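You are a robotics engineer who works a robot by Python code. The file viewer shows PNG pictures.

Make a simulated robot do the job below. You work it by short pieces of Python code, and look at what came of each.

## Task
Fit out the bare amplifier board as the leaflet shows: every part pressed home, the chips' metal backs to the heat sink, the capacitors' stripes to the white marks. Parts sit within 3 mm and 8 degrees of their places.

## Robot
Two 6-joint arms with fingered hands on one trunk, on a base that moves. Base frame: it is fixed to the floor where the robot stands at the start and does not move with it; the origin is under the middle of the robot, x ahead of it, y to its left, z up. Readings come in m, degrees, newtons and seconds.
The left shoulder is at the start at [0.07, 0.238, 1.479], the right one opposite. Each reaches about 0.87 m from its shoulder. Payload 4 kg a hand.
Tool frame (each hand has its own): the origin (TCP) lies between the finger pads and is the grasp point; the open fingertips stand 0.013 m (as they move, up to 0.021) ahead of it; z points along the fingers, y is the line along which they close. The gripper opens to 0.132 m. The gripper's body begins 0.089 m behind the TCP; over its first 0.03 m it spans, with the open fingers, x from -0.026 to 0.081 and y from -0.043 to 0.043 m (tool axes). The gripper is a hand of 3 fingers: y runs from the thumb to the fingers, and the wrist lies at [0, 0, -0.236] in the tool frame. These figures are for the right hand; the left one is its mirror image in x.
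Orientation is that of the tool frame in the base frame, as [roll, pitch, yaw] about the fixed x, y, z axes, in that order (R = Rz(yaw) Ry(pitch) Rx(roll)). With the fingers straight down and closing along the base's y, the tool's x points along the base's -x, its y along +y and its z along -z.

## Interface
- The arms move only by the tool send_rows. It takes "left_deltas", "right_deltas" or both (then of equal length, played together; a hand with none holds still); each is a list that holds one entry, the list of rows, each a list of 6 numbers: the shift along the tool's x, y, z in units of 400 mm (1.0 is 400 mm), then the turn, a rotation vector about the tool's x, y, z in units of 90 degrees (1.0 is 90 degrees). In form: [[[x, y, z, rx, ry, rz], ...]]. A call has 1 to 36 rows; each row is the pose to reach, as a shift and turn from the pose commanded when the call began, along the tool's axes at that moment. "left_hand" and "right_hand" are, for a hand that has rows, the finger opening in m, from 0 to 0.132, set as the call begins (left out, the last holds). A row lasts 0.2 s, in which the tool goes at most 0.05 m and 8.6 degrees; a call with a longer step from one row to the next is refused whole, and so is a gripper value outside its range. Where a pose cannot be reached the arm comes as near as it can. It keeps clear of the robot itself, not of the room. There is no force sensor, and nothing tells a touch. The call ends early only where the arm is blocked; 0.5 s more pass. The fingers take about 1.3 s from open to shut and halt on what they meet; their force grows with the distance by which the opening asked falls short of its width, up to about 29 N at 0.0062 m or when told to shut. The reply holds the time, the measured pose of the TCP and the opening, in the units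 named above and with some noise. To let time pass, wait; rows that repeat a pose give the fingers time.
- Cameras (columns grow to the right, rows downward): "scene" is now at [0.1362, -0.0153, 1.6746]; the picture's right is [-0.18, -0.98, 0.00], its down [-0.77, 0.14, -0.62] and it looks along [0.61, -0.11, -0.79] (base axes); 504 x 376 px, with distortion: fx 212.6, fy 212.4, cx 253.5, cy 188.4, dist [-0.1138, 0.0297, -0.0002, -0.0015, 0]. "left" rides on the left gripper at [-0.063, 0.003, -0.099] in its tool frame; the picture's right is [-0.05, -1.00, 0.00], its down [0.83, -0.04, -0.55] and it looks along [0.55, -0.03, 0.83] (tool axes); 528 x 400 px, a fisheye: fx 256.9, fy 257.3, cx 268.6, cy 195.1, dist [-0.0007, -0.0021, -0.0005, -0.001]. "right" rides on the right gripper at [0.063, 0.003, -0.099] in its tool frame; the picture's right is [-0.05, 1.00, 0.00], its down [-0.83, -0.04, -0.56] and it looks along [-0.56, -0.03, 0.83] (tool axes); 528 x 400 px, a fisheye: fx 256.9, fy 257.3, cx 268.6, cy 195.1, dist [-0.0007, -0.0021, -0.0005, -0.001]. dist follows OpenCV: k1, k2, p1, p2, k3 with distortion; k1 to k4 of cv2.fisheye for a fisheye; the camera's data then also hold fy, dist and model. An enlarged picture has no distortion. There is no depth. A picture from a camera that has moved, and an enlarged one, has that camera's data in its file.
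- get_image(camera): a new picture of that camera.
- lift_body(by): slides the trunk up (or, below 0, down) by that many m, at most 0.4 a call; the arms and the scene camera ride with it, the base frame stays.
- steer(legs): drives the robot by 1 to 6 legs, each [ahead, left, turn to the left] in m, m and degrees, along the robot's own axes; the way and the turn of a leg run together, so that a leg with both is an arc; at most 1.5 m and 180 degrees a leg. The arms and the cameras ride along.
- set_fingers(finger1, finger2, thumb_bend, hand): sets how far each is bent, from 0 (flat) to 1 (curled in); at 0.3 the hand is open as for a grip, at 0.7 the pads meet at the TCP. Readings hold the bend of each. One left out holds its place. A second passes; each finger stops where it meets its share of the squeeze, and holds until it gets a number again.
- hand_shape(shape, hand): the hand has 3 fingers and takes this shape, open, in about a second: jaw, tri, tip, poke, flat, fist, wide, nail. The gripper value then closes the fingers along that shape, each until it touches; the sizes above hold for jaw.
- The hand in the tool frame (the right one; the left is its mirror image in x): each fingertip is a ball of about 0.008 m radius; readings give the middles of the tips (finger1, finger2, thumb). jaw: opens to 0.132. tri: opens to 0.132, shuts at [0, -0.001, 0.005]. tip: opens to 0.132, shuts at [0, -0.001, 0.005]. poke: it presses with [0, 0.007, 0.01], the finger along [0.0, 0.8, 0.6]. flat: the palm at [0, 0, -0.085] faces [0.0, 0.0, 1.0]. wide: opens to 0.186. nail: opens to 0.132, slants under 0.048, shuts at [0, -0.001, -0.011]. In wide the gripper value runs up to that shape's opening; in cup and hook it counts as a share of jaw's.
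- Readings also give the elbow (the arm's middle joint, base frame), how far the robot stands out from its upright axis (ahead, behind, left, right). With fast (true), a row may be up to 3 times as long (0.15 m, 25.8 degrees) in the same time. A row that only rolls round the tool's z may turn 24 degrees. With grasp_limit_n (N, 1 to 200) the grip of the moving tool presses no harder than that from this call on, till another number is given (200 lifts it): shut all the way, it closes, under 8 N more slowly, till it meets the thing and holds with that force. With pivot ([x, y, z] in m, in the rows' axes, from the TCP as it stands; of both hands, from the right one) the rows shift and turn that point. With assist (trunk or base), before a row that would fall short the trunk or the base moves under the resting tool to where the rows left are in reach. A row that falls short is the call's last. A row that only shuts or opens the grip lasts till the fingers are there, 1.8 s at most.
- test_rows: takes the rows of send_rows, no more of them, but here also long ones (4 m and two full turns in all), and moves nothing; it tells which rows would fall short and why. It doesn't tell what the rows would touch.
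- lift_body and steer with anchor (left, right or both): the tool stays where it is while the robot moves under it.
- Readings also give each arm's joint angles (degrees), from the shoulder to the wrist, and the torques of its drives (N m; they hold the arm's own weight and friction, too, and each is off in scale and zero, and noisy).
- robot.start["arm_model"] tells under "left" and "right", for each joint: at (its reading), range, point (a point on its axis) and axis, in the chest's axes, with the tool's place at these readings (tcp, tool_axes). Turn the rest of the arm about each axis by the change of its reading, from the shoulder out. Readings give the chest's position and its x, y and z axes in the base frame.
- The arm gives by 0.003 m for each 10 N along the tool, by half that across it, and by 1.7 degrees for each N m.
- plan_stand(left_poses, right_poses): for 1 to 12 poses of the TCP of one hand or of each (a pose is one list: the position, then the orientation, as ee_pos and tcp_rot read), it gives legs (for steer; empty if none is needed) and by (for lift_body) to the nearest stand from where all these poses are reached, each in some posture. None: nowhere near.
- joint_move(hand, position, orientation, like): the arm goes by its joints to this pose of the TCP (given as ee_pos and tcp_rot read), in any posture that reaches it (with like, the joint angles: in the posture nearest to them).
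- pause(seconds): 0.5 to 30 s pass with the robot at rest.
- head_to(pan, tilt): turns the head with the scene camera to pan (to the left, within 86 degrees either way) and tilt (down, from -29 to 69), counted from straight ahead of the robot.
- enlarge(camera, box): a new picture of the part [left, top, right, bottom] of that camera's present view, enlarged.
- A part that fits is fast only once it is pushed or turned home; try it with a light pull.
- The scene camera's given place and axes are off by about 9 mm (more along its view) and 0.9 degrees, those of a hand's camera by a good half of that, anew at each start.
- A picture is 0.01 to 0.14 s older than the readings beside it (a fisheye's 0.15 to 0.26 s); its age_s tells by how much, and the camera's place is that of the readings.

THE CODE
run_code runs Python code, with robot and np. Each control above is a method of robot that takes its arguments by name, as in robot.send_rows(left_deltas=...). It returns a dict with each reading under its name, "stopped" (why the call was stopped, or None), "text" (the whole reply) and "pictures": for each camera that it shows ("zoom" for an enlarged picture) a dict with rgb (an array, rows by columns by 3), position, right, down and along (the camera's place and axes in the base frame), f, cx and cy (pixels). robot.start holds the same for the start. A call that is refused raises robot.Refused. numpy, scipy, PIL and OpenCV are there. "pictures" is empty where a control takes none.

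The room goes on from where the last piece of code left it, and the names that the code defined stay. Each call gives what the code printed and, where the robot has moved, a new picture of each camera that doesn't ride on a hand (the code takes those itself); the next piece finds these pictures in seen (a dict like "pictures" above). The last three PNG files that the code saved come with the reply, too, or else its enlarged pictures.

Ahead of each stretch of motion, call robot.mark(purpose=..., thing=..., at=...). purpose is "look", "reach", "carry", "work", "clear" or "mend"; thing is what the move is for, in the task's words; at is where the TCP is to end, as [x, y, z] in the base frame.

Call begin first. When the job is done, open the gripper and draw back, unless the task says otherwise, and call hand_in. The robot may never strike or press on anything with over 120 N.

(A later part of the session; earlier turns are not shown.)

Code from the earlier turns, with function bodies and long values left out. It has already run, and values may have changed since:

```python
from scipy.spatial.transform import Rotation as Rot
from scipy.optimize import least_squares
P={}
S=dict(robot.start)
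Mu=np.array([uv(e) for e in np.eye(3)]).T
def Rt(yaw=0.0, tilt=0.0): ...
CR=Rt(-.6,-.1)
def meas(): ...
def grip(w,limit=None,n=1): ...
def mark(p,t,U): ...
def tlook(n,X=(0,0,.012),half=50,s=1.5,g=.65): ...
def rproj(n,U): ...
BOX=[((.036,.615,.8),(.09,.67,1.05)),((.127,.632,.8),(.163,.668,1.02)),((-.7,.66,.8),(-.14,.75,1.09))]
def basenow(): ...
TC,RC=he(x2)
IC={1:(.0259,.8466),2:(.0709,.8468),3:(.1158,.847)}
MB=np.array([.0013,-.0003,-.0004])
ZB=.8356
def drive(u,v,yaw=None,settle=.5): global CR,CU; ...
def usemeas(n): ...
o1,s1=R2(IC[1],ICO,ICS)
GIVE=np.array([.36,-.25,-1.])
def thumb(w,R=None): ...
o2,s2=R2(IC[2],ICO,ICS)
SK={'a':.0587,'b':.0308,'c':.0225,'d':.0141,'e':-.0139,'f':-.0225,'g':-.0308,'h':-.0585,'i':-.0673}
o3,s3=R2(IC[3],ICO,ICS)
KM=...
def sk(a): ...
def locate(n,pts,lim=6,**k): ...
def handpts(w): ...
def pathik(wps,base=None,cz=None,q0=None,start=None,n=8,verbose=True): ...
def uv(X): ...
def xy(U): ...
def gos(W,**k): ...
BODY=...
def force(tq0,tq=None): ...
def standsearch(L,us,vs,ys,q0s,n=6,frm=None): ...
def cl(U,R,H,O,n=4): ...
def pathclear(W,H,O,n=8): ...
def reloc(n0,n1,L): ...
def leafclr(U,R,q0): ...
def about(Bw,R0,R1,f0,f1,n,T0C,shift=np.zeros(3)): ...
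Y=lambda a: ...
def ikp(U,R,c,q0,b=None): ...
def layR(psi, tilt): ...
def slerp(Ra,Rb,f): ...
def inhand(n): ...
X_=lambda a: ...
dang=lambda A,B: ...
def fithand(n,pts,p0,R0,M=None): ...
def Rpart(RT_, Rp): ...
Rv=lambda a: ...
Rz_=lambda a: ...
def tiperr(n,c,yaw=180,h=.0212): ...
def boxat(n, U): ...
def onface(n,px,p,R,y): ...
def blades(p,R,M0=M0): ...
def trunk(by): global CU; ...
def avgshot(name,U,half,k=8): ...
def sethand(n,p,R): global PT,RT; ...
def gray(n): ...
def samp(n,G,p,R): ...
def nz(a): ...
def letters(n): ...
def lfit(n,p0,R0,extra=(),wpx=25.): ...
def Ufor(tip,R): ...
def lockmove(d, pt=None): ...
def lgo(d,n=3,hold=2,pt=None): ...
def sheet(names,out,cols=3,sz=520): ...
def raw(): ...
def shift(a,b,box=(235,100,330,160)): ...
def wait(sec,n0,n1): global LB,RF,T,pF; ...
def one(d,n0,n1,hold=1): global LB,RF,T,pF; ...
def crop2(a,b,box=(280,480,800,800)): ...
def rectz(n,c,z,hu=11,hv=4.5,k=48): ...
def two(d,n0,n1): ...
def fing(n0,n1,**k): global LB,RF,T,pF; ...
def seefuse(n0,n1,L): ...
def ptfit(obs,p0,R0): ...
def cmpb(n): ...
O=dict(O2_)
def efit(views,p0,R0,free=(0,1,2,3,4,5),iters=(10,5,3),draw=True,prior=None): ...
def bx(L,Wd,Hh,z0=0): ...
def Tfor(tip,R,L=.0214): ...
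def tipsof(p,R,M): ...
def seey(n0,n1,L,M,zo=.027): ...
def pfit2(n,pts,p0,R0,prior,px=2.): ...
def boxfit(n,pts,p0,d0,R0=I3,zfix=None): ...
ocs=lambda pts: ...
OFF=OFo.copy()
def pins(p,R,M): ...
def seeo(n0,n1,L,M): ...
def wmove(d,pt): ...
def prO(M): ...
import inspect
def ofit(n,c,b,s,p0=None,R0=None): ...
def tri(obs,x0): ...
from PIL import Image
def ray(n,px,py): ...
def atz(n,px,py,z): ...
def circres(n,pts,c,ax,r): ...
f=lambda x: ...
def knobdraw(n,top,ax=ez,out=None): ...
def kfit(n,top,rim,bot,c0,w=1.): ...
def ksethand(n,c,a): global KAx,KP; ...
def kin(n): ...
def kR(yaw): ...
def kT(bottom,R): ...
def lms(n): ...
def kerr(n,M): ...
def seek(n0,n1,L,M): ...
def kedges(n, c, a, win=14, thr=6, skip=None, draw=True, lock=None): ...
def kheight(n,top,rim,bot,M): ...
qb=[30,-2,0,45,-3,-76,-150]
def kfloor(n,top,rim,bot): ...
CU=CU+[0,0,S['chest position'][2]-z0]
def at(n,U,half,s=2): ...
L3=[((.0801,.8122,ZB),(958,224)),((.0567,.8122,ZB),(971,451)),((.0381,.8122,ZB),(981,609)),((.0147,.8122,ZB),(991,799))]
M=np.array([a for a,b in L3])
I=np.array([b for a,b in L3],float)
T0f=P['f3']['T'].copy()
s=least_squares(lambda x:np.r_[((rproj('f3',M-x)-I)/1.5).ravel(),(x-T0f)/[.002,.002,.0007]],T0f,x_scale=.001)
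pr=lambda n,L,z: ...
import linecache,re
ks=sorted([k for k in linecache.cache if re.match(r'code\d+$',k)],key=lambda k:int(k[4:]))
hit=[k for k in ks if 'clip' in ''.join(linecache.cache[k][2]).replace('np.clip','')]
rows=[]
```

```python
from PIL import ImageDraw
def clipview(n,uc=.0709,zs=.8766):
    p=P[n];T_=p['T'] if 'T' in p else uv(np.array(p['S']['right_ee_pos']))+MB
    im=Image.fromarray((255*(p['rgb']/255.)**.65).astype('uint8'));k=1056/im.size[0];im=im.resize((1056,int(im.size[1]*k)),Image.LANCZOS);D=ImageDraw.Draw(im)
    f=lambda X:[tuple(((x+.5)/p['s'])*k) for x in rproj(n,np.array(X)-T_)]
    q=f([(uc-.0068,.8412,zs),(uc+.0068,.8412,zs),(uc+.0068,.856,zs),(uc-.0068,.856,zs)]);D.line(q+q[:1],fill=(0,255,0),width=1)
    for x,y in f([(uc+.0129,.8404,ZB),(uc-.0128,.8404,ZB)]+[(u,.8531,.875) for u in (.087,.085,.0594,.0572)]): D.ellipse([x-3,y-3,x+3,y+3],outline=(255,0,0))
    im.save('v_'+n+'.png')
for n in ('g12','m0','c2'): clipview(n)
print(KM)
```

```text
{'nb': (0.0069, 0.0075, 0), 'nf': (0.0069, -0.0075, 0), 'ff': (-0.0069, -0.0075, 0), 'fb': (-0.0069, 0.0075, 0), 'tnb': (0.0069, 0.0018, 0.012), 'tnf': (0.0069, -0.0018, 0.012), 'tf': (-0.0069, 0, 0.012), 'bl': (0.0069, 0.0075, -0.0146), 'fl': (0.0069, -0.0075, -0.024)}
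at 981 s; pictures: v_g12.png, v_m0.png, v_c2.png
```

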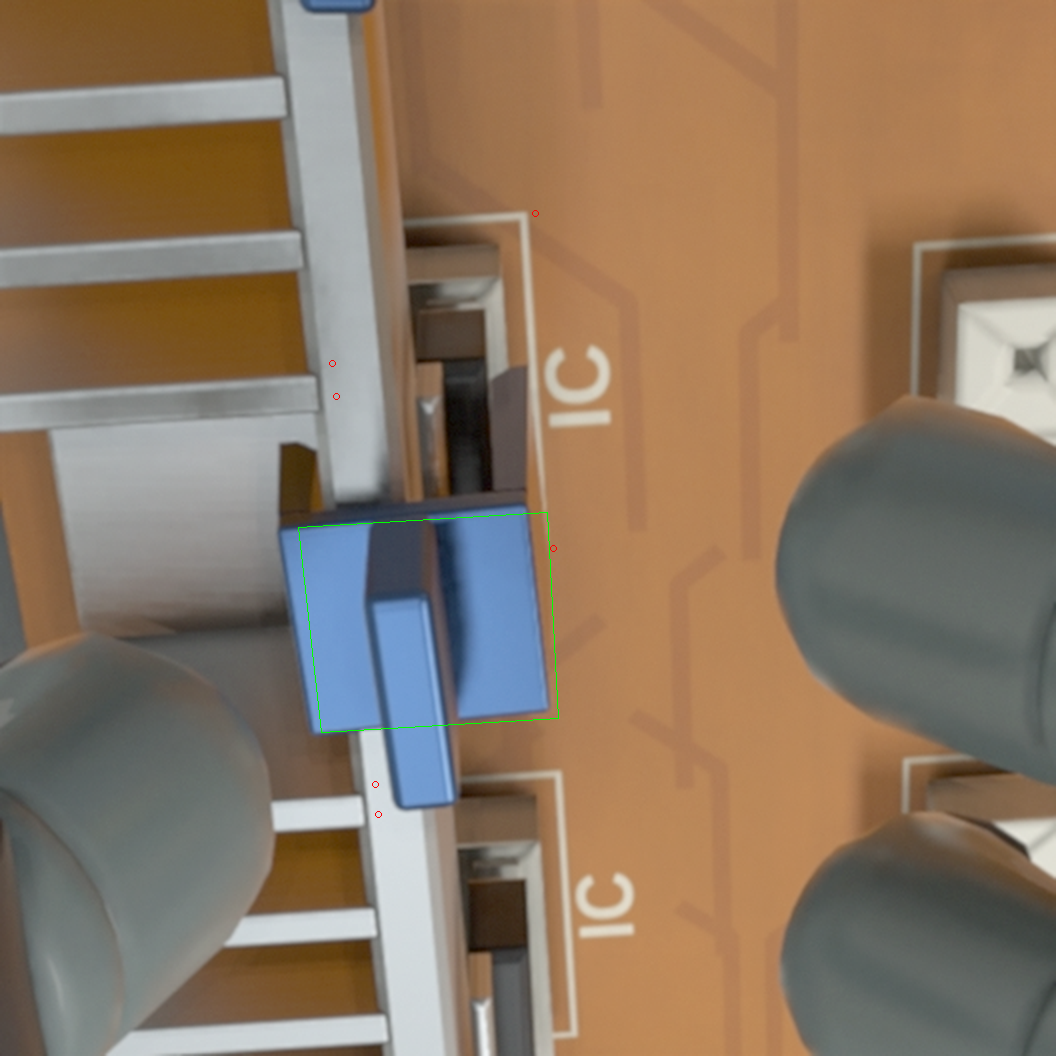

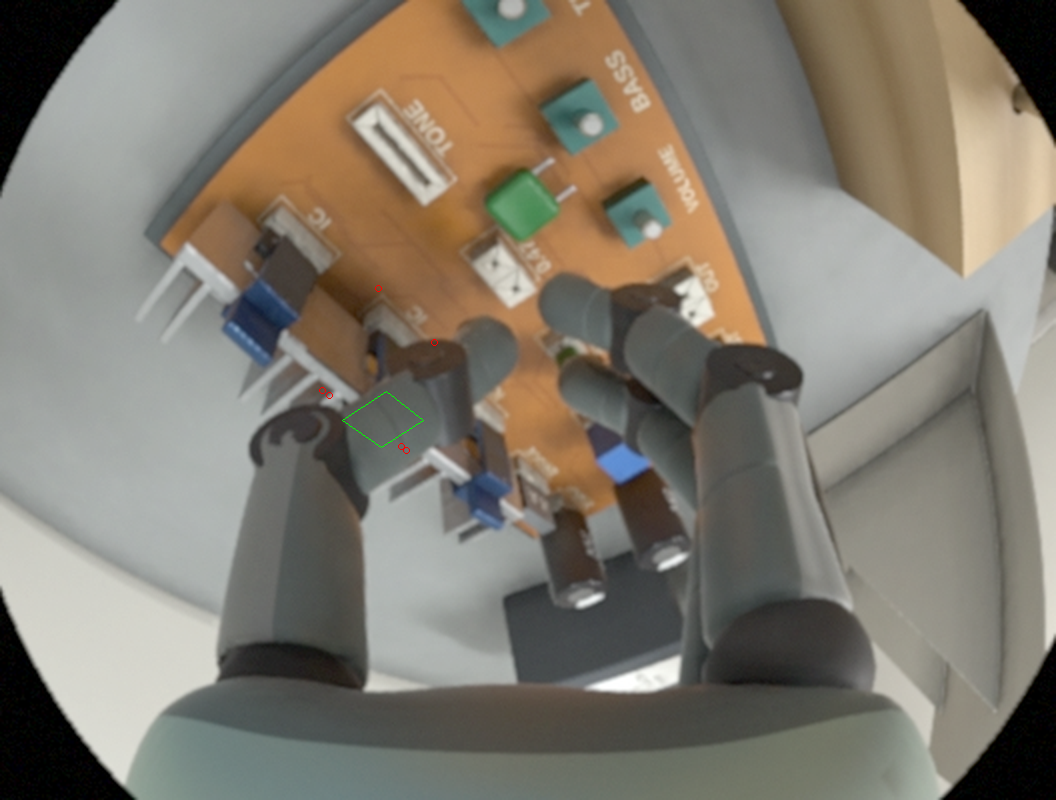

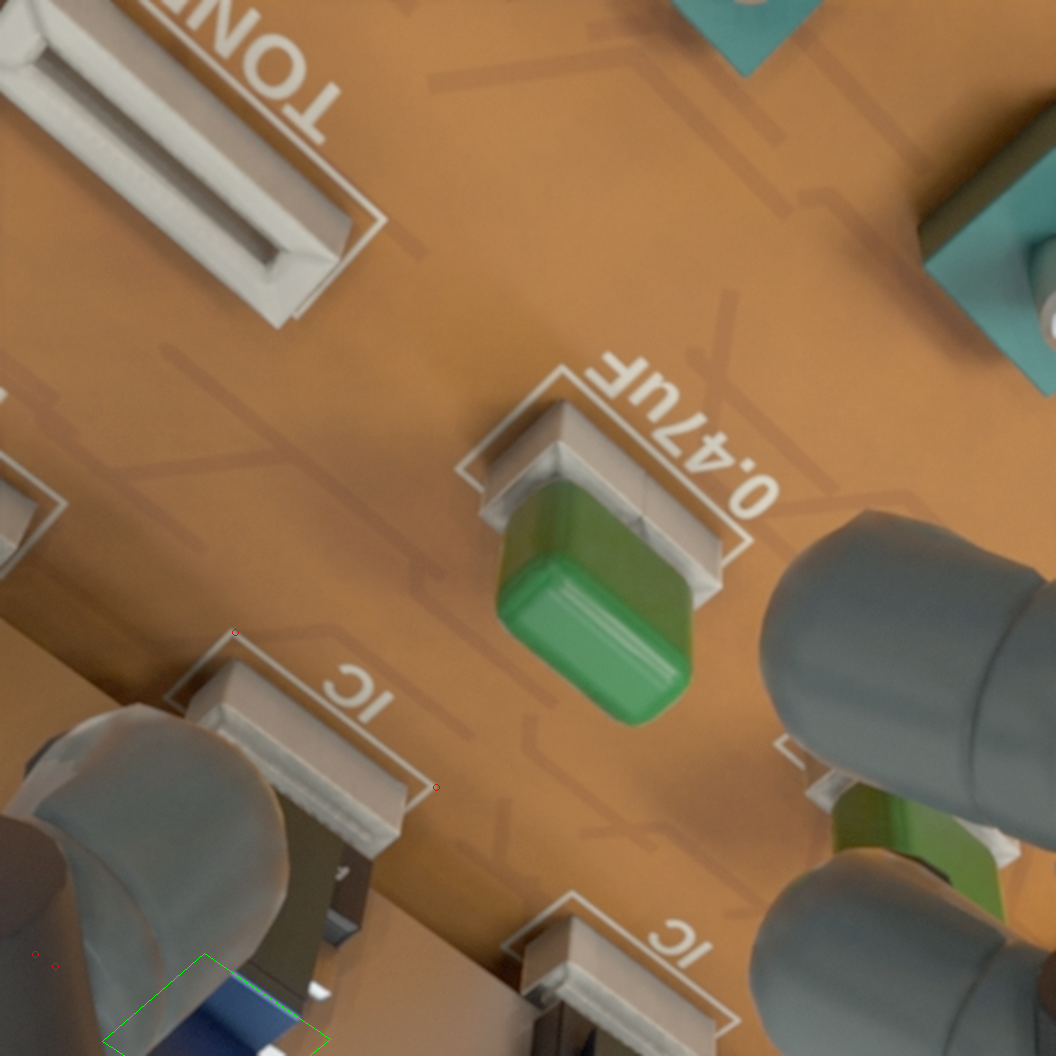

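```python
rows=[]
for n,p in P.items():
    if not isinstance(p,dict) or 'S' not in p or 'CR' not in p or 'f' not in p: continue
    try:
        T_=p['T'] if 'T' in p else uv(np.array(p['S']['right_ee_pos']))+MB
        if T_[0]>.3 or not 195<p['S']['clock']<900: continue
        for nm,U in (('topL',(.064,.848,.8766)),('tabL',(.064,.849,.888)),('legL',(.064,.841,.853)),('legR',(.078,.841,.853))):
            R=Mu@p['CR'];X=((np.array(U)-T_)-R@TC)@(R@RC)
            if X[2]<=0: continue
            x=rproj(n,np.array(U)-T_)[0]/p['s'];h,w=p['rgb'].shape[:2]
            if 5<x[0]<w-5 and 5<x[1]<h-5: rows.append((p['S']['clock'],n,nm,x.round(0).tolist()))
    except Exception as ex: pass
for r in sorted(rows): print(r)
def cfit2(n,**k):
    pts=[(KM[a],b) for a,b in k.items()];X=np.array([a for a,b in pts]);I=np.array([b for a,b in pts],float);T_=P[n]['T']
    c0=atz(n,*np.mean([k['nb'],k['ff']],0),.8766)
    s=least_squares(lambda x:np.r_[((rproj(n,x[:3]-T_+Rot.from_rotvec(x[3:]).apply(X))-I)/2).ravel(),(x[2]-.8766)/.0003],np.r_[c0,0,0,0],x_scale=[.001]*3+[.02]*3)
    print(n,s.x[:3],'rot',np.degrees(s.x[3:]).round(1),'rms',np.sqrt((s.fun[:-1]**2).mean())*2,'mid',s.x[:3]+Rot.from_rotvec(s.x[3:]).apply([0,0,-.012]))
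cfit2('f3',nb=(479,935),nf=(646,922),ff=(670,1040),fb=(507,1050),tnb=(525,1021),tnf=(566,1019),bl=(483,870),fl=(677,758))
cfit2('f3',nb=(398,472),nf=(590,459),ff=(609,604),fb=(424,617),tnb=(454,545),tnf=(500,543),tf=(503,690),bl=(402,421),fl=(613,313))
cfit2('f7',nb=(341,632),nf=(570,635),ff=(585,830),fb=(366,827),tnb=(393,701),tnf=(445,700),tf=(443,897),fl=(624,516))
print(IC)
```

```text
(490.2, 'n4', 'legL', [37.0, 446.0])
(491.5, 'n5', 'legL', [52.0, 436.0])
(491.5, 'n6', 'legL', [53.0, 449.0])
(492.8, 'm0', 'legL', [211.0, 182.0])
(492.8, 'm0', 'legR', [194.0, 168.0])
(492.8, 'm0', 'tabL', [200.0, 233.0])
(492.8, 'm0', 'topL', [202.0, 216.0])
(532.7, 'm17', 'legL', [231.0, 461.0])
(532.7, 'm17', 'legR', [139.0, 433.0])
(534.2, 'm18', 'legL', [214.0, 458.0])
(534.2, 'm18', 'legR', [117.0, 428.0])
(535.1, 'm19', 'legR', [62.0, 505.0])
(541.7, 'm22', 'legL', [153.0, 479.0])
(541.7, 'm22', 'legR', [46.0, 434.0])
(544.6, 'm24', 'legL', [145.0, 490.0])
(544.6, 'm24', 'legR', [40.0, 447.0])
(550.5, 'm25', 'legL', [142.0, 490.0])
(550.5, 'm25', 'legR', [32.0, 446.0])
(554.3, 'c2', 'legL', [183.0, 433.0])
(554.3, 'c2', 'legR', [125.0, 389.0])
(573.0, 'o4', 'legR', [29.0, 495.0])
(574.3, 'o5', 'legR', [10.0, 507.0])
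(578.3, 'o7', 'legR', [21.0, 502.0])
(585.4, 'o10', 'legR', [20.0, 518.0])
(589.8, 'c3', 'legR', [31.0, 494.0])
(775.2, 'w4', 'legL', [47.0, 180.0])
(775.2, 'w4', 'legR', [22.0, 173.0])
(775.2, 'w4', 'tabL', [13.0, 235.0])
(775.2, 'w4', 'topL', [26.0, 217.0])
f3 [0.0266 0.8485 0.8765] rot [2.2 3.4 4.8] rms 9.186849591241819 mid [0.0258 0.8489 0.8645]
f3 [0.0739 0.848  0.8763] rot [4.3 3.  2.1] rms 9.259737569970708 mid [0.0732 0.8489 0.8643]
f7 [0.1162 0.8487 0.8763] rot [-0.5  0.3 -3.5] rms 2.633135123119237 mid [0.1161 0.8486 0.8643]
{1: (0.0259, 0.8466), 2: (0.0709, 0.8468), 3: (0.1158, 0.847)}
at 981 s; pictures: none, as the robot has not moved
```

```python
cfit2('f3',nb=(479,935),nf=(646,922),ff=(670,1040),fb=(507,1050),tnb=(525,1021),tnf=(566,1019),fl=(677,758))
cfit2('f3',nb=(398,472),nf=(590,459),ff=(609,604),fb=(424,617),tnb=(454,545),tnf=(500,543),tf=(503,690),fl=(613,313))
cfit2('f3',nb=(398,472),nf=(590,459),ff=(609,604),fb=(424,617),tnb=(454,545),tnf=(500,543),tf=(503,690))
for n in ('n5','m17','b20'): clipview(n)
```

```text
f3 [0.0272 0.8484 0.8765] rot [0.1 0.9 2.2] rms 1.286750238283129 mid [0.027  0.8484 0.8645]
f3 [0.0744 0.8479 0.8764] rot [ 2.8  0.6 -0.2] rms 2.3968400318213923 mid [0.0743 0.8485 0.8644]
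f3 [0.0743 0.8479 0.8763] rot [ 3.3  0.9 -0.2] rms 2.4363198552174383 mid [0.0741 0.8486 0.8643]
at 981 s; pictures: v_n5.png, v_m17.png, v_b20.png
```

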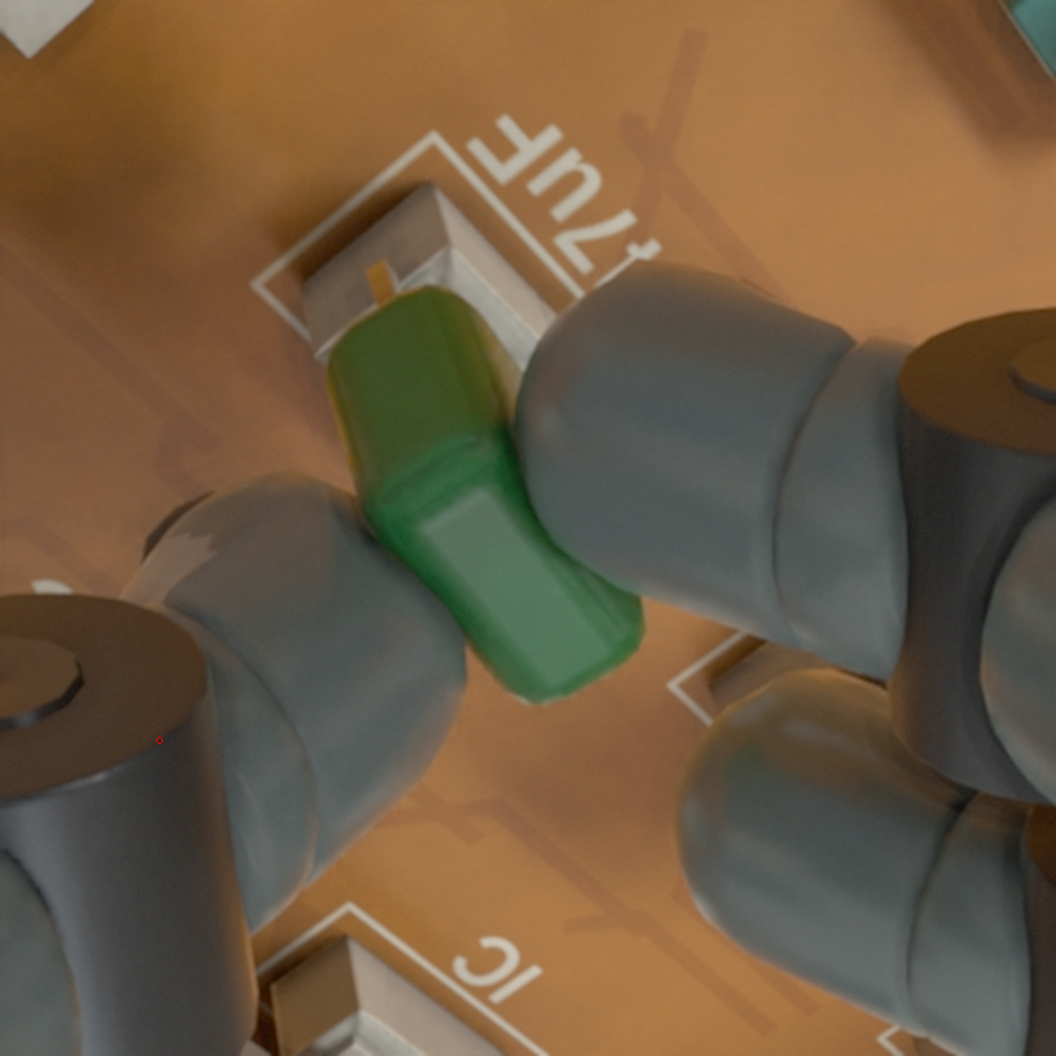

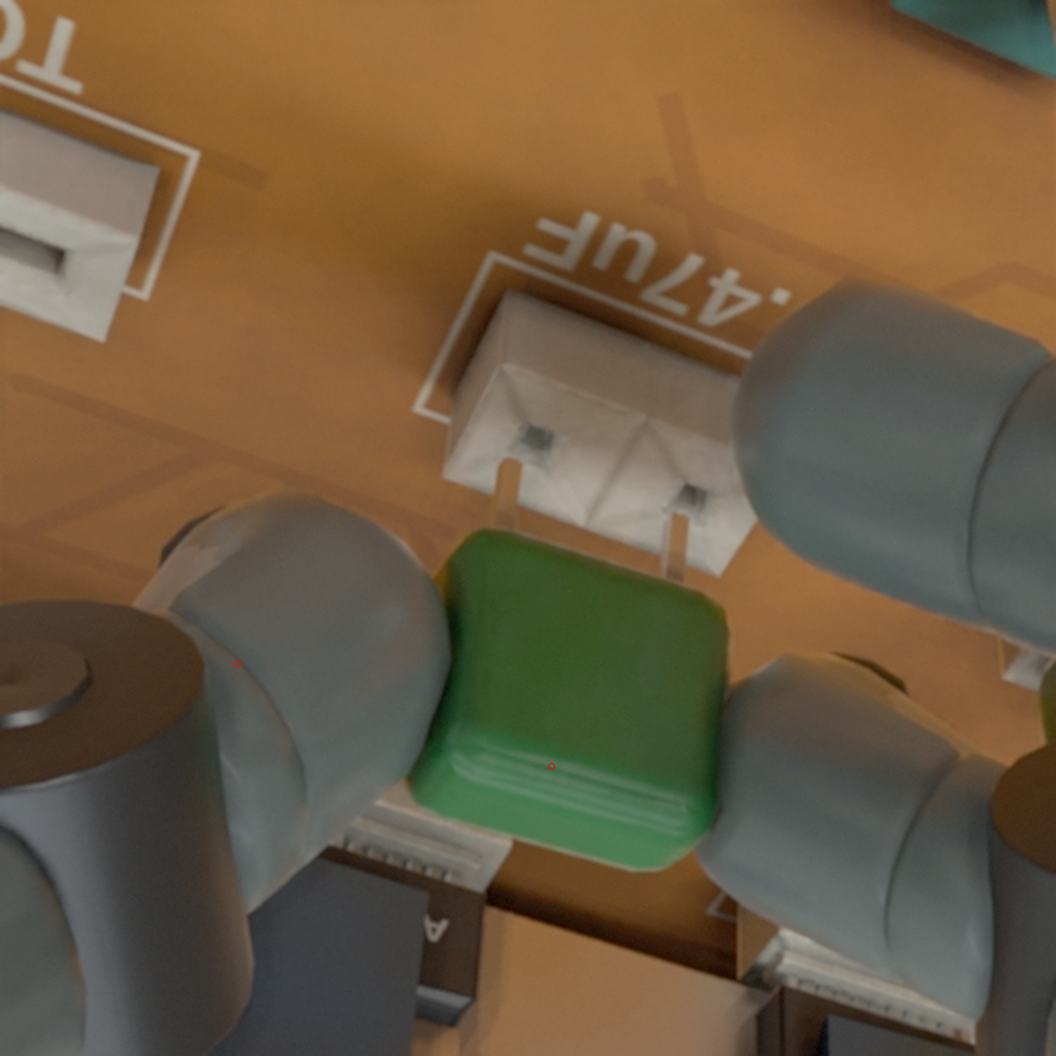

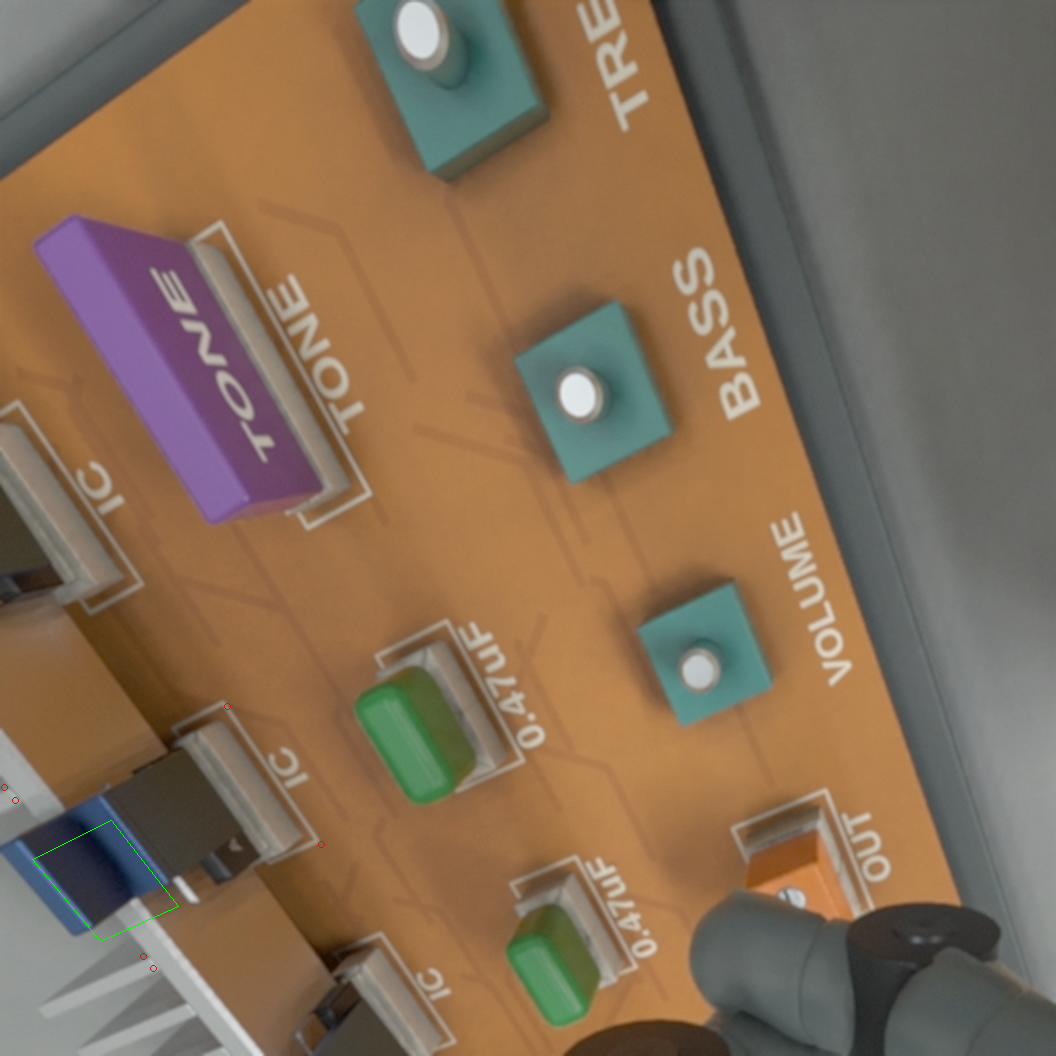

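```python
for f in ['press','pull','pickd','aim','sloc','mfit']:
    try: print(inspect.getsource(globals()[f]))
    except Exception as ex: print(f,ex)
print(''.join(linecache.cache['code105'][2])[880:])
print(O['sink'],BOX,S['chest position'],basenow())
```

```text
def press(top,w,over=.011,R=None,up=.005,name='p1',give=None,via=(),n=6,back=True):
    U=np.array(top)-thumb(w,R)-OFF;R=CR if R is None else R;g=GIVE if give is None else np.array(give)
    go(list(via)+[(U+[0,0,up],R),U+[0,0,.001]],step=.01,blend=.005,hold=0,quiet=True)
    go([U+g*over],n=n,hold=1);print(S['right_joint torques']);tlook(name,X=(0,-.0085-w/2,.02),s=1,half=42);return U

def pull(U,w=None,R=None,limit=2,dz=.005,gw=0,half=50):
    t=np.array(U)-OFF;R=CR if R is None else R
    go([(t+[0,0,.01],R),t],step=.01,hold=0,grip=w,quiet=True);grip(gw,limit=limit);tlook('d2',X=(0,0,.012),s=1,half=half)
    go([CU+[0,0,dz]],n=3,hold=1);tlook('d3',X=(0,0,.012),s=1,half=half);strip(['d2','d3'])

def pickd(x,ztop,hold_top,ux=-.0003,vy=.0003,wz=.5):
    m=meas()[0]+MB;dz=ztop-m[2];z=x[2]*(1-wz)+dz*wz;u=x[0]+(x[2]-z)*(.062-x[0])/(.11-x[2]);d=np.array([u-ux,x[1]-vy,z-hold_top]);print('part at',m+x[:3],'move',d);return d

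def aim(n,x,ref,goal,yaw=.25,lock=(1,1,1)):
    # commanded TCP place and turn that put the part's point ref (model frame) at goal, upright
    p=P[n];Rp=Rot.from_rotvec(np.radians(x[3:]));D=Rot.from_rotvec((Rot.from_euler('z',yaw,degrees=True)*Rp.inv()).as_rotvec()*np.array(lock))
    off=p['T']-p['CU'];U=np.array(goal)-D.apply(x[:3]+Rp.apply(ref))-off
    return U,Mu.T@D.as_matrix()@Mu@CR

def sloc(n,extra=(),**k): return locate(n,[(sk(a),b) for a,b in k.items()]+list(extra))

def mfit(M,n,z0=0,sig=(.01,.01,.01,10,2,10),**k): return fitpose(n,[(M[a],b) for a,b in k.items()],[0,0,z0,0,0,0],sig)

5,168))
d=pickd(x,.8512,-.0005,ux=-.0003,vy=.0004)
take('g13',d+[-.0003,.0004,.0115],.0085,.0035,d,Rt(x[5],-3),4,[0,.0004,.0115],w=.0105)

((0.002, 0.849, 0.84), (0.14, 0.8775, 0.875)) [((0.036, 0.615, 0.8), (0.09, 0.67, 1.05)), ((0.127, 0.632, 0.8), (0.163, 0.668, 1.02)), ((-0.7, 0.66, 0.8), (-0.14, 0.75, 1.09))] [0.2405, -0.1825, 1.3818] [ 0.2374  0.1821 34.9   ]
at 981 s; pictures: none, as the robot has not moved
```

```python
cz=S['chest position'][2];Rc=Rt(0.3,-3)
standsearch([(np.array([.068,.857,.877]),Rc),(np.array([.068,.857,.915]),Rc),(np.array([.068,.835,.885]),Rc)],np.arange(.10,.25,.02),[.17,.185],[25,30,35],[qb]*3,n=6)
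Oc={k:v for k,v in O.items() if k not in('clip2','tab2','chip2','sink')}
Oc.update(wall=((.002,.849,.84),(.14,.8535,.8746)),finL=((.035,.853,.84),(.0585,.8775,.8746)),finR=((.084,.853,.84),(.104,.8775,.8746)))
for w in (.012,.024):
    Hh=np.vstack([handpts(w),BODY]);print(w,cl(np.array([.0722,.8483,.877]),Rc,Hh,Oc,5))
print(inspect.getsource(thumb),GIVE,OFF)
```

```text
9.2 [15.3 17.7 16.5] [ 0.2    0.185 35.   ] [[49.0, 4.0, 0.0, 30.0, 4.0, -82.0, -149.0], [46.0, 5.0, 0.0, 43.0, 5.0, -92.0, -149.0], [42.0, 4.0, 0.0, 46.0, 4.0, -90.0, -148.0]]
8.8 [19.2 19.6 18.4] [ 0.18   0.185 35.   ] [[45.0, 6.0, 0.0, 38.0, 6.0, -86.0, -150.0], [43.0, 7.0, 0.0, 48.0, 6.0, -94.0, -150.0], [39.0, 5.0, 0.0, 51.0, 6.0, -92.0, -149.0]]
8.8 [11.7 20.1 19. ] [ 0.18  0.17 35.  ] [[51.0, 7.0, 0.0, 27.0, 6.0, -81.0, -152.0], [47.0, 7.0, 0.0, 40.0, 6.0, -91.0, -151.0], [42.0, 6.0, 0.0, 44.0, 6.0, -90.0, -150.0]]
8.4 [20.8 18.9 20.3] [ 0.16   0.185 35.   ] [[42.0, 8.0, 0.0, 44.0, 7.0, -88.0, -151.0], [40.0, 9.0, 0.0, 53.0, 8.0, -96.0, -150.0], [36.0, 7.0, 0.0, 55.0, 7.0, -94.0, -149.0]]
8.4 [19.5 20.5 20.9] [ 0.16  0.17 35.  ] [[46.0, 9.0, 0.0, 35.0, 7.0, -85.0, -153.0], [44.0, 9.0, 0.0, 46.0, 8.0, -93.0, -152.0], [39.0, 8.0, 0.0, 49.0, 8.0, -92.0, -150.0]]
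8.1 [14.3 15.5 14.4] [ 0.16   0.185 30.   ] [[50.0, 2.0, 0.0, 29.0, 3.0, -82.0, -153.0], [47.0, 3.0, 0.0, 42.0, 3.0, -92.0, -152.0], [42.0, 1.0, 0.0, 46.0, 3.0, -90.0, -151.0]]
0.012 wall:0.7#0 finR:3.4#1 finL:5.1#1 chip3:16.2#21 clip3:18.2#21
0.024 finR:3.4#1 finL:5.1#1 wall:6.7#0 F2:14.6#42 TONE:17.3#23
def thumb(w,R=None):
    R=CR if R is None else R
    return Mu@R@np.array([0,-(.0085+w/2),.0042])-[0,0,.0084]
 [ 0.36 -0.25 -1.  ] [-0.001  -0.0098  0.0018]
at 981 s; pictures: none, as the robot has not moved
```

```python
Tc=np.array([.0735,.8465,.911]);Uc=Tc-[.006,-.0085,-.001]
mark('mend','middle clip',[.072,.8483,.877])
drive(.18,.185,35)
W=[(np.array([.16,.845,.945]),Rc),(Uc+[.004,0,.012],Rc),(Uc,Rc)]
pathik(W,n=4);print(pathclear(W,np.vstack([handpts(.026),BODY]),O))
gos(W,grip=.026,step=.035,blend=.02,hold=2);tq0=np.array(S['right_joint torques'])
tlook('c20',X=(0,0,.035),half=50,s=2);usemeas('c20');P['c20']['T']=meas()[0]+MB;print(P['c20']['T'],S['right_fingertips'])
for a in ('ar','br','cr','dr','er','fr','gr'): print(a,np.round(sk(a),4),rproj('c20',np.array(sk(a))-P['c20']['T']).round(0))
print(SK,o1,o2,o3)
```

```text
base [ 0.182   0.1876 35.    ] cmd [0.3035 0.7658 0.99  ] meas-cmd mm [ 1.6 -7.5 -3.6] ang [-9.67  0.31  0.21] w 0.11 q [-4.5, 55.2, 0.0, 111.7, 55.5, -97.5, -117.6] t 982.7
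 at [0.16  0.845 0.945] q [  30.   17.    0.   73.   17. -107. -150.] err 0.0 clr 0.116 elbow [0.31  0.582 1.133]
 at [0.072 0.855 0.924] q [  42.    7.    0.   52.    7.  -97. -149.] err 0.0 clr 0.099 elbow [0.232 0.594 1.166]
 at [0.067 0.855 0.912] q [  43.    6.    0.   49.    6.  -94. -149.] err 0.0 clr 0.096 elbow [0.228 0.595 1.169]
 min [   8.    6.    0.   49.    6. -111. -150.] max [  43.   39.    0.  102.   41.  -94. -130.] maxstep 11.0 err 0.0 clr 0.096
[(16.9, 'tab2:16.9#21'), (18.2, 'tab2:18.2#21'), (19.5, 'tab2:19.5#21')]
cmd [0.0675 0.855  0.912 ] meas-cmd mm [-0.6 -9.7 -2.5] ang [ 0.73 -2.5   0.39] w 0.0255 q [39.0, 5.7, 0.0, 55.2, 6.1, -96.3, -148.9] t 985.1
[0.0682 0.845  0.9091] [[0.012, 0.0205, 0.0049], [-0.0119, 0.0209, 0.0057], [-0.0008, -0.0222, 0.004]]
ar [0.1298 0.8544 0.8746] [[ 244. -642.]]
br [0.1019 0.8543 0.8746] [[302. -22.]]
cr [0.0936 0.8542 0.8746] [[317. 136.]]
dr [0.0852 0.8542 0.8746] [[331. 285.]]
er [0.0572 0.854  0.8746] [[373. 722.]]
fr [0.0486 0.854  0.8746] [[384. 840.]]
gr [0.0403 0.8539 0.8746] [[394. 947.]]
{'a': 0.0587, 'b': 0.0308, 'c': 0.0225, 'd': 0.0141, 'e': -0.0139, 'f': -0.0225, 'g': -0.0308, 'h': -0.0585, 'i': -0.0673, 'j': 0.0675} {'nb': (0.0385, 0.8523054400000001, 0.8356), 'nf': (0.0385, 0.84100544, 0.8356), 'fb': (0.0133, 0.85219456, 0.8356), 'ff': (0.0133, 0.84089456, 0.8356)} {'nb': (0.0835, 0.8525054400000001, 0.8356), 'nf': (0.0835, 0.84120544, 0.8356), 'fb': (0.058300000000000005, 0.85239456, 0.8356), 'ff': (0.058300000000000005, 0.8410945599999999, 0.8356)} {'nb': (0.12840000000000001, 0.85270544, 0.8356), 'nf': (0.12840000000000001, 0.84140544, 0.8356), 'fb': (0.1032, 0.85259456, 0.8356), 'ff': (0.1032, 0.8412945599999999, 0.8356)}
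at 985 s; pictures: scene, c20.png
```

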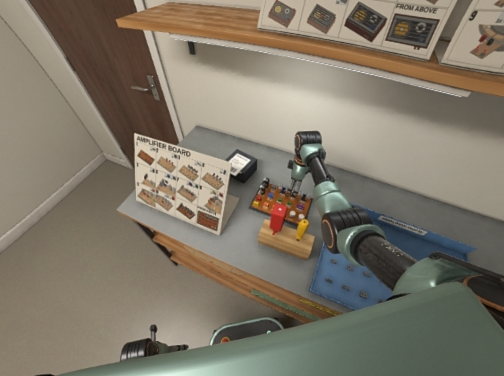

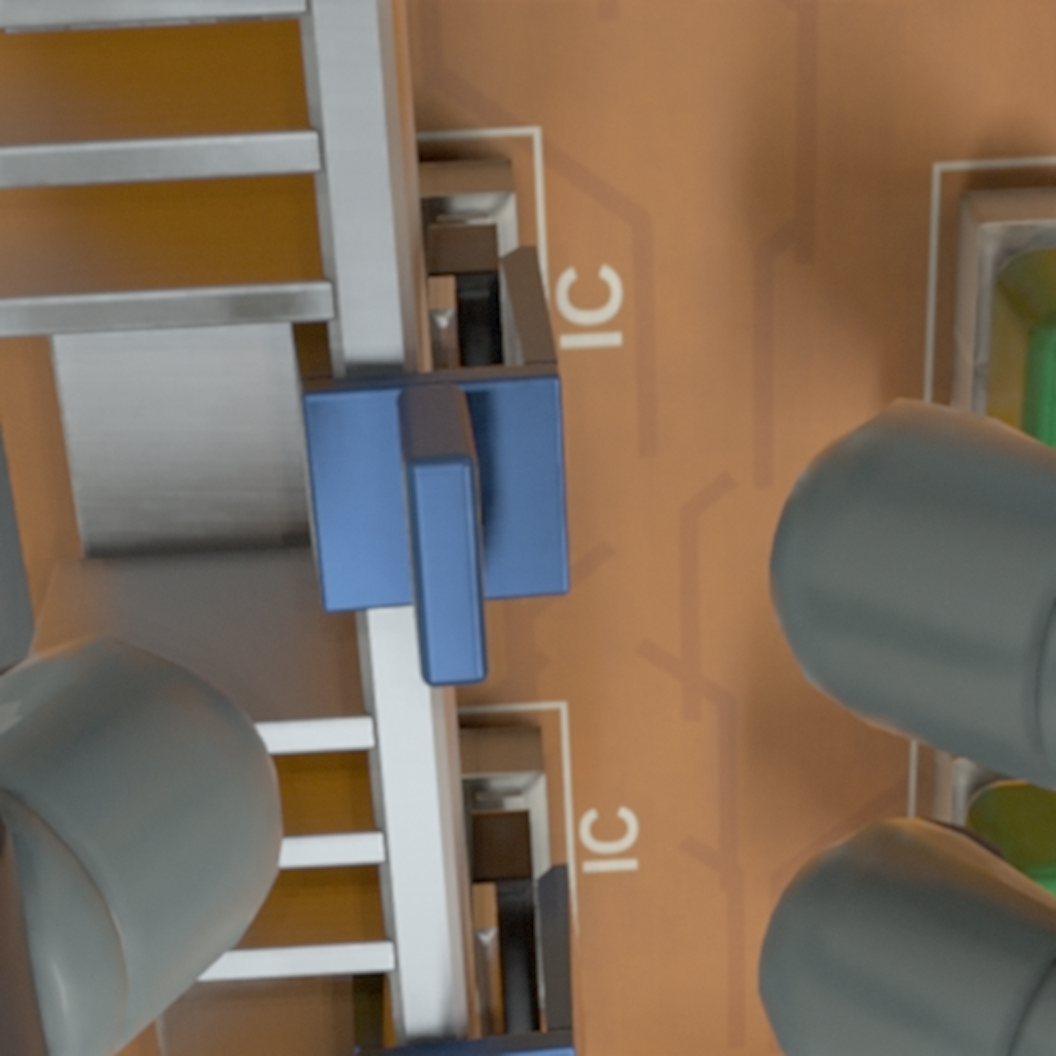

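```python
Lc=[(sk('cr'),(317,150)),(sk('dr'),(331,301)),(sk('er'),(373,732)),(sk('fr'),(384,847)),(sk('gr'),(393,956)),(o2['nf'],(538,130)),(o1['nf'],(565,705))]
Tc0=locate('c20',Lc);print((rproj('c20',np.array([a for a,b in Lc])-Tc0)-[b for a,b in Lc]).round(0).tolist())
cfit2('c20',nb=(304,394),nf=(559,377),ff=(568,593),fb=(326,611),tnb=(412,460),tnf=(472,456),tf=(456,684),fl=(533,246))
P['c20']['m']=meas()[0]
s0=P['g12']['s'];print(s0);cfit2('g12',nb=(210,396),nf=(397,378),ff=(412,532),fb=(235,550),tnb=(276,451),tnf=(323,447),tf=(320,605),fl=(394,274))
```

```text
c20 TCP in board frame [0.069  0.845  0.9092] minus reading [ 0.8 -0.1  0.1] minus cmd [  1.5 -10.   -2.8] rms 1.4
[[1.0, -0.0], [1.0, -3.0], [-0.0, 0.0], [-0.0, 2.0], [1.0, -0.0], [-1.0, 2.0], [-2.0, -1.0]]
c20 [0.0736 0.8487 0.8762] rot [2.3 0.3 0.1] rms 2.5367590485507616 mid [0.0736 0.8492 0.8643]
1.5
g12 [0.0711 0.8494 0.8764] rot [-0.7 -0.2  2.3] rms 1.713789130111331 mid [0.0712 0.8492 0.8644]
at 985 s; pictures: none, as the robot has not moved
```

```python
def seec(n0,n1,L,X=(0,0,.02),half=55):
    tlook(n1,X=X,half=half,s=2);usemeas(n1)
    try: T,L1=reloc(n0,n1,L)
    except Exception as ex:
        print('tracking failed',str(ex)[:80]);T=meas()[0]+P[n0]['T']-P[n0]['m'];P[n1]['T']=T;L1=None;print('by readings',T)
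    P[n1]['m']=meas()[0];print('F',force(tq0),S['right_fingertips']);return T,L1
gos([(CU+[.0038,.0033,-.006],CR),(CU+[.0038,.0033,-.016],CR)],n=3,blend=.002,hold=2)
Tc1,Lc1=seec('c20','c21',Lc)
for a in ('br','cr','dr','er','fr','gr'): print(a,rproj('c21',np.array(sk(a))-Tc1).round(0),end=' ')
```

```text
cmd [0.0713 0.8583 0.896 ] meas-cmd mm [  1.5 -10.8  -1.8] ang [ 0.68 -2.51  0.41] w 0.0259 q [38.9, 6.3, 0.0, 52.6, 6.5, -93.5, -149.5] t 986.4
7 marks [(np.int64(369), np.int64(245)), (np.int64(381), np.int64(387)), (np.int64(419), np.int64(787)), (np.int64(428), np.int64(893)), (np.int64(436), np.int64(993)), (np.int64(575), np.int64(190)), (np.int64(597), np.int64(724))]
c21 TCP in board frame [0.074  0.8467 0.8944] minus reading [-0.1 -0.4  0.7] minus cmd [  2.7 -11.6  -1.6] rms 1.5
F [ 0.6  0.4 -0.1] [[0.012, 0.0205, 0.0049], [-0.0119, 0.0209, 0.0057], [-0.0008, -0.0222, 0.004]]
br [[355.  97.]] cr [[369. 245.]] dr [[382. 384.]] er [[419. 788.]] fr [[429. 895.]] gr [[438. 993.]]
at 986 s; pictures: scene, c21.png
```

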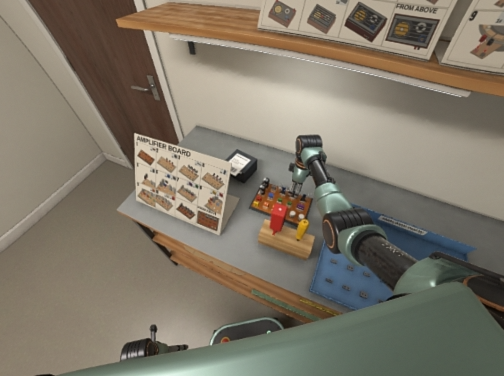

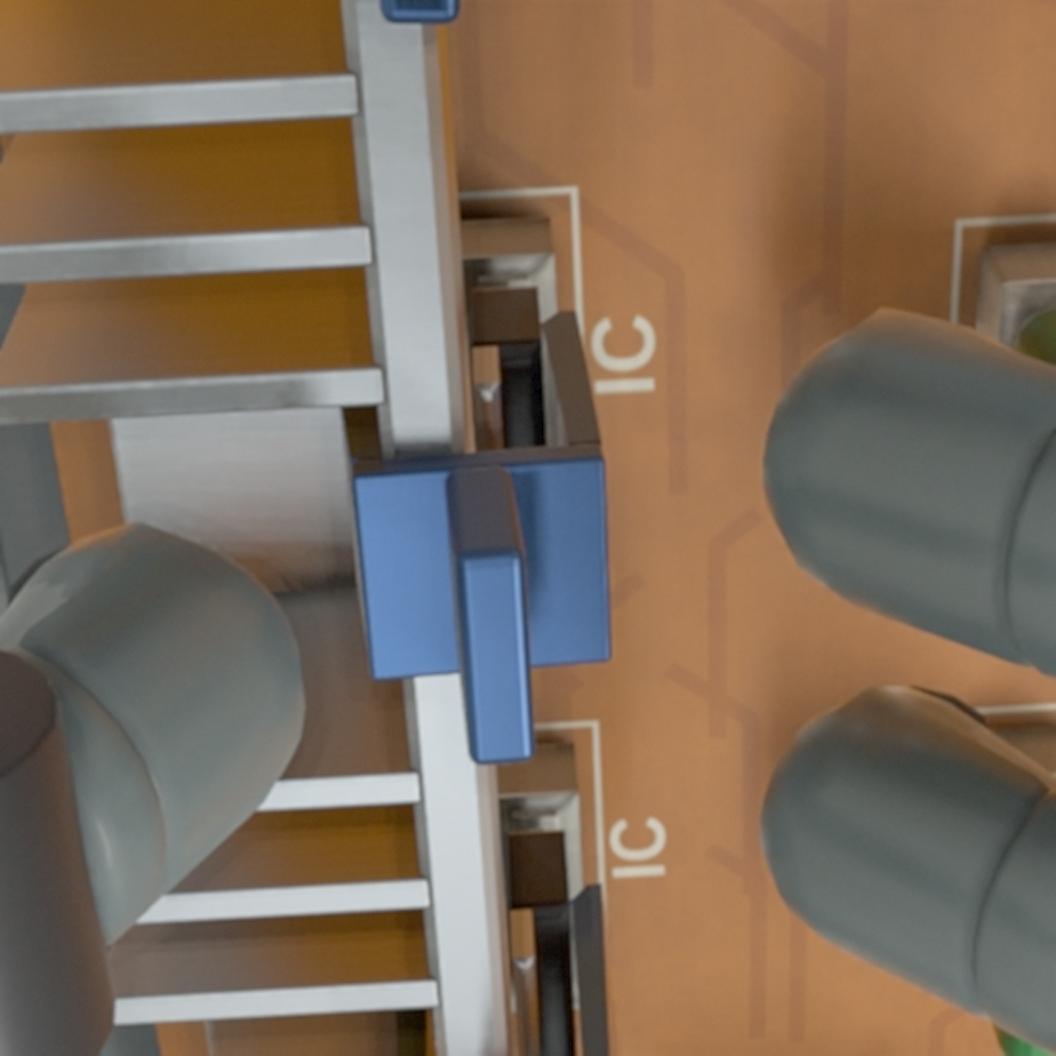

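```python
gos([(CU+[-.0014,.0018,-.004],CR),(CU+[-.0014,.0018,-.0174],CR)],n=4,blend=.002,hold=2)
Tc2,Lc2=seec('c21','c22',Lc1)
```

```text
cmd [0.0699 0.8601 0.8786] meas-cmd mm [ 1.2 -9.2 -2.9] ang [ 0.7  -2.51  0.41] w 0.0259 q [40.4, 6.1, 0.0, 46.7, 6.3, -89.2, -150.0] t 987.9
5 marks [(np.int64(433), np.int64(355)), (np.int64(444), np.int64(511)), (np.int64(479), np.int64(940)), (np.int64(643), np.int64(268)), (np.int64(657), np.int64(836))]
c22 TCP in board frame [0.0735 0.8505 0.876 ] minus reading [ 1.1 -0.   0.7] minus cmd [ 3.6 -9.6 -2.6] rms 1.6
F [-0.7  0.1  0.4] [[0.012, 0.0205, 0.0049], [-0.0119, 0.0209, 0.0057], [-0.0008, -0.0222, 0.004]]
at 988 s; pictures: scene, c22.png
```

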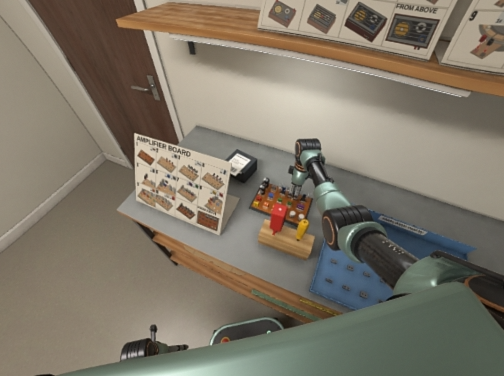

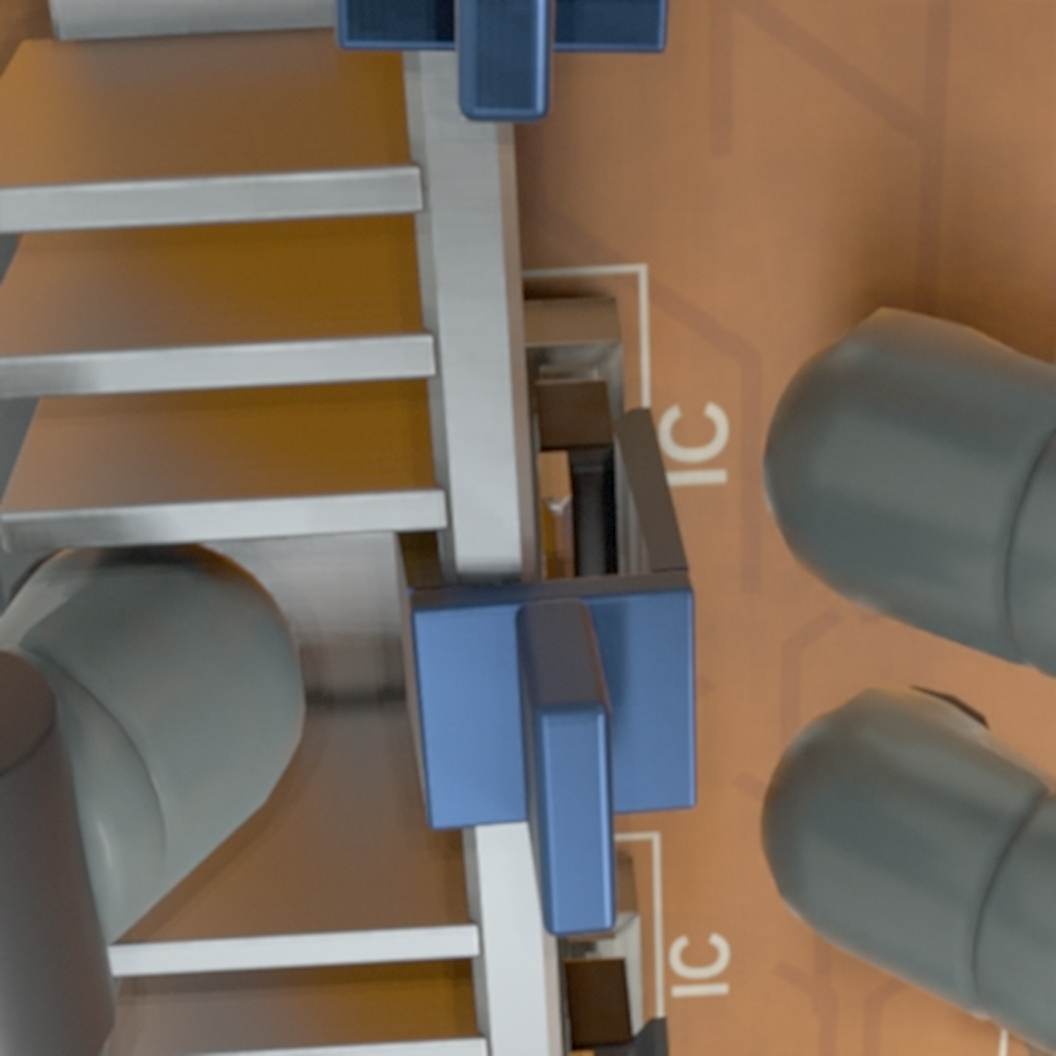

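```python
grip(.0105,limit=4,n=2)
Tc3,Lc3=seec('c22','c23',Lc2)
Un=CU.copy()
gos([(CU+[0,0,.003],CR)],n=2,hold=2)
Tc4,Lc4=seec('c23','c24',Lc3)
```

```text
cmd [0.0699 0.8601 0.8786] meas-cmd mm [ 0.9 -9.1 -2.9] ang [ 0.71 -2.5   0.42] w 0.0112 q [40.4, 6.1, 0.0, 46.7, 6.3, -89.1, -150.0] t 989.0
tips [[0.0114, 0.0138, 0.0054], [-0.0119, 0.0143, 0.0052], [0.0004, -0.0143, 0.0046]] [0.66, 0.67, 0.67]
4 marks [(np.int64(430), np.int64(351)), (np.int64(442), np.int64(508)), (np.int64(477), np.int64(938)), (np.int64(642), np.int64(265))]
c23 TCP in board frame [0.0733 0.8504 0.876 ] minus reading [ 1.2 -0.2  0.6] minus cmd [ 3.4 -9.7 -2.6] rms 1.7
F [ 0.3 -0.6  0.9] [[0.0114, 0.0138, 0.0054], [-0.0119, 0.0143, 0.0052], [0.0004, -0.0143, 0.0046]]
cmd [0.0699 0.8601 0.8816] meas-cmd mm [ 1.8 -9.  -2.1] ang [ 0.68 -2.5   0.4 ] w 0.0113 q [40.3, 6.2, 0.0, 47.5, 6.4, -89.9, -150.0] t 990.3
4 marks [(np.int64(438), np.int64(333)), (np.int64(449), np.int64(486)), (np.int64(482), np.int64(909)), (np.int64(644), np.int64(253))]
c24 TCP in board frame [0.0738 0.8508 0.8796] minus reading [ 0.7 -0.1  0.5] minus cmd [ 3.9 -9.3 -2. ] rms 1.6
F [0.4 0.2 0.7] [[0.0114, 0.0138, 0.0054], [-0.0119, 0.0143, 0.0052], [0.0004, -0.0143, 0.0046]]
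at 990 s; pictures: scene, c23.png, c24.png
```

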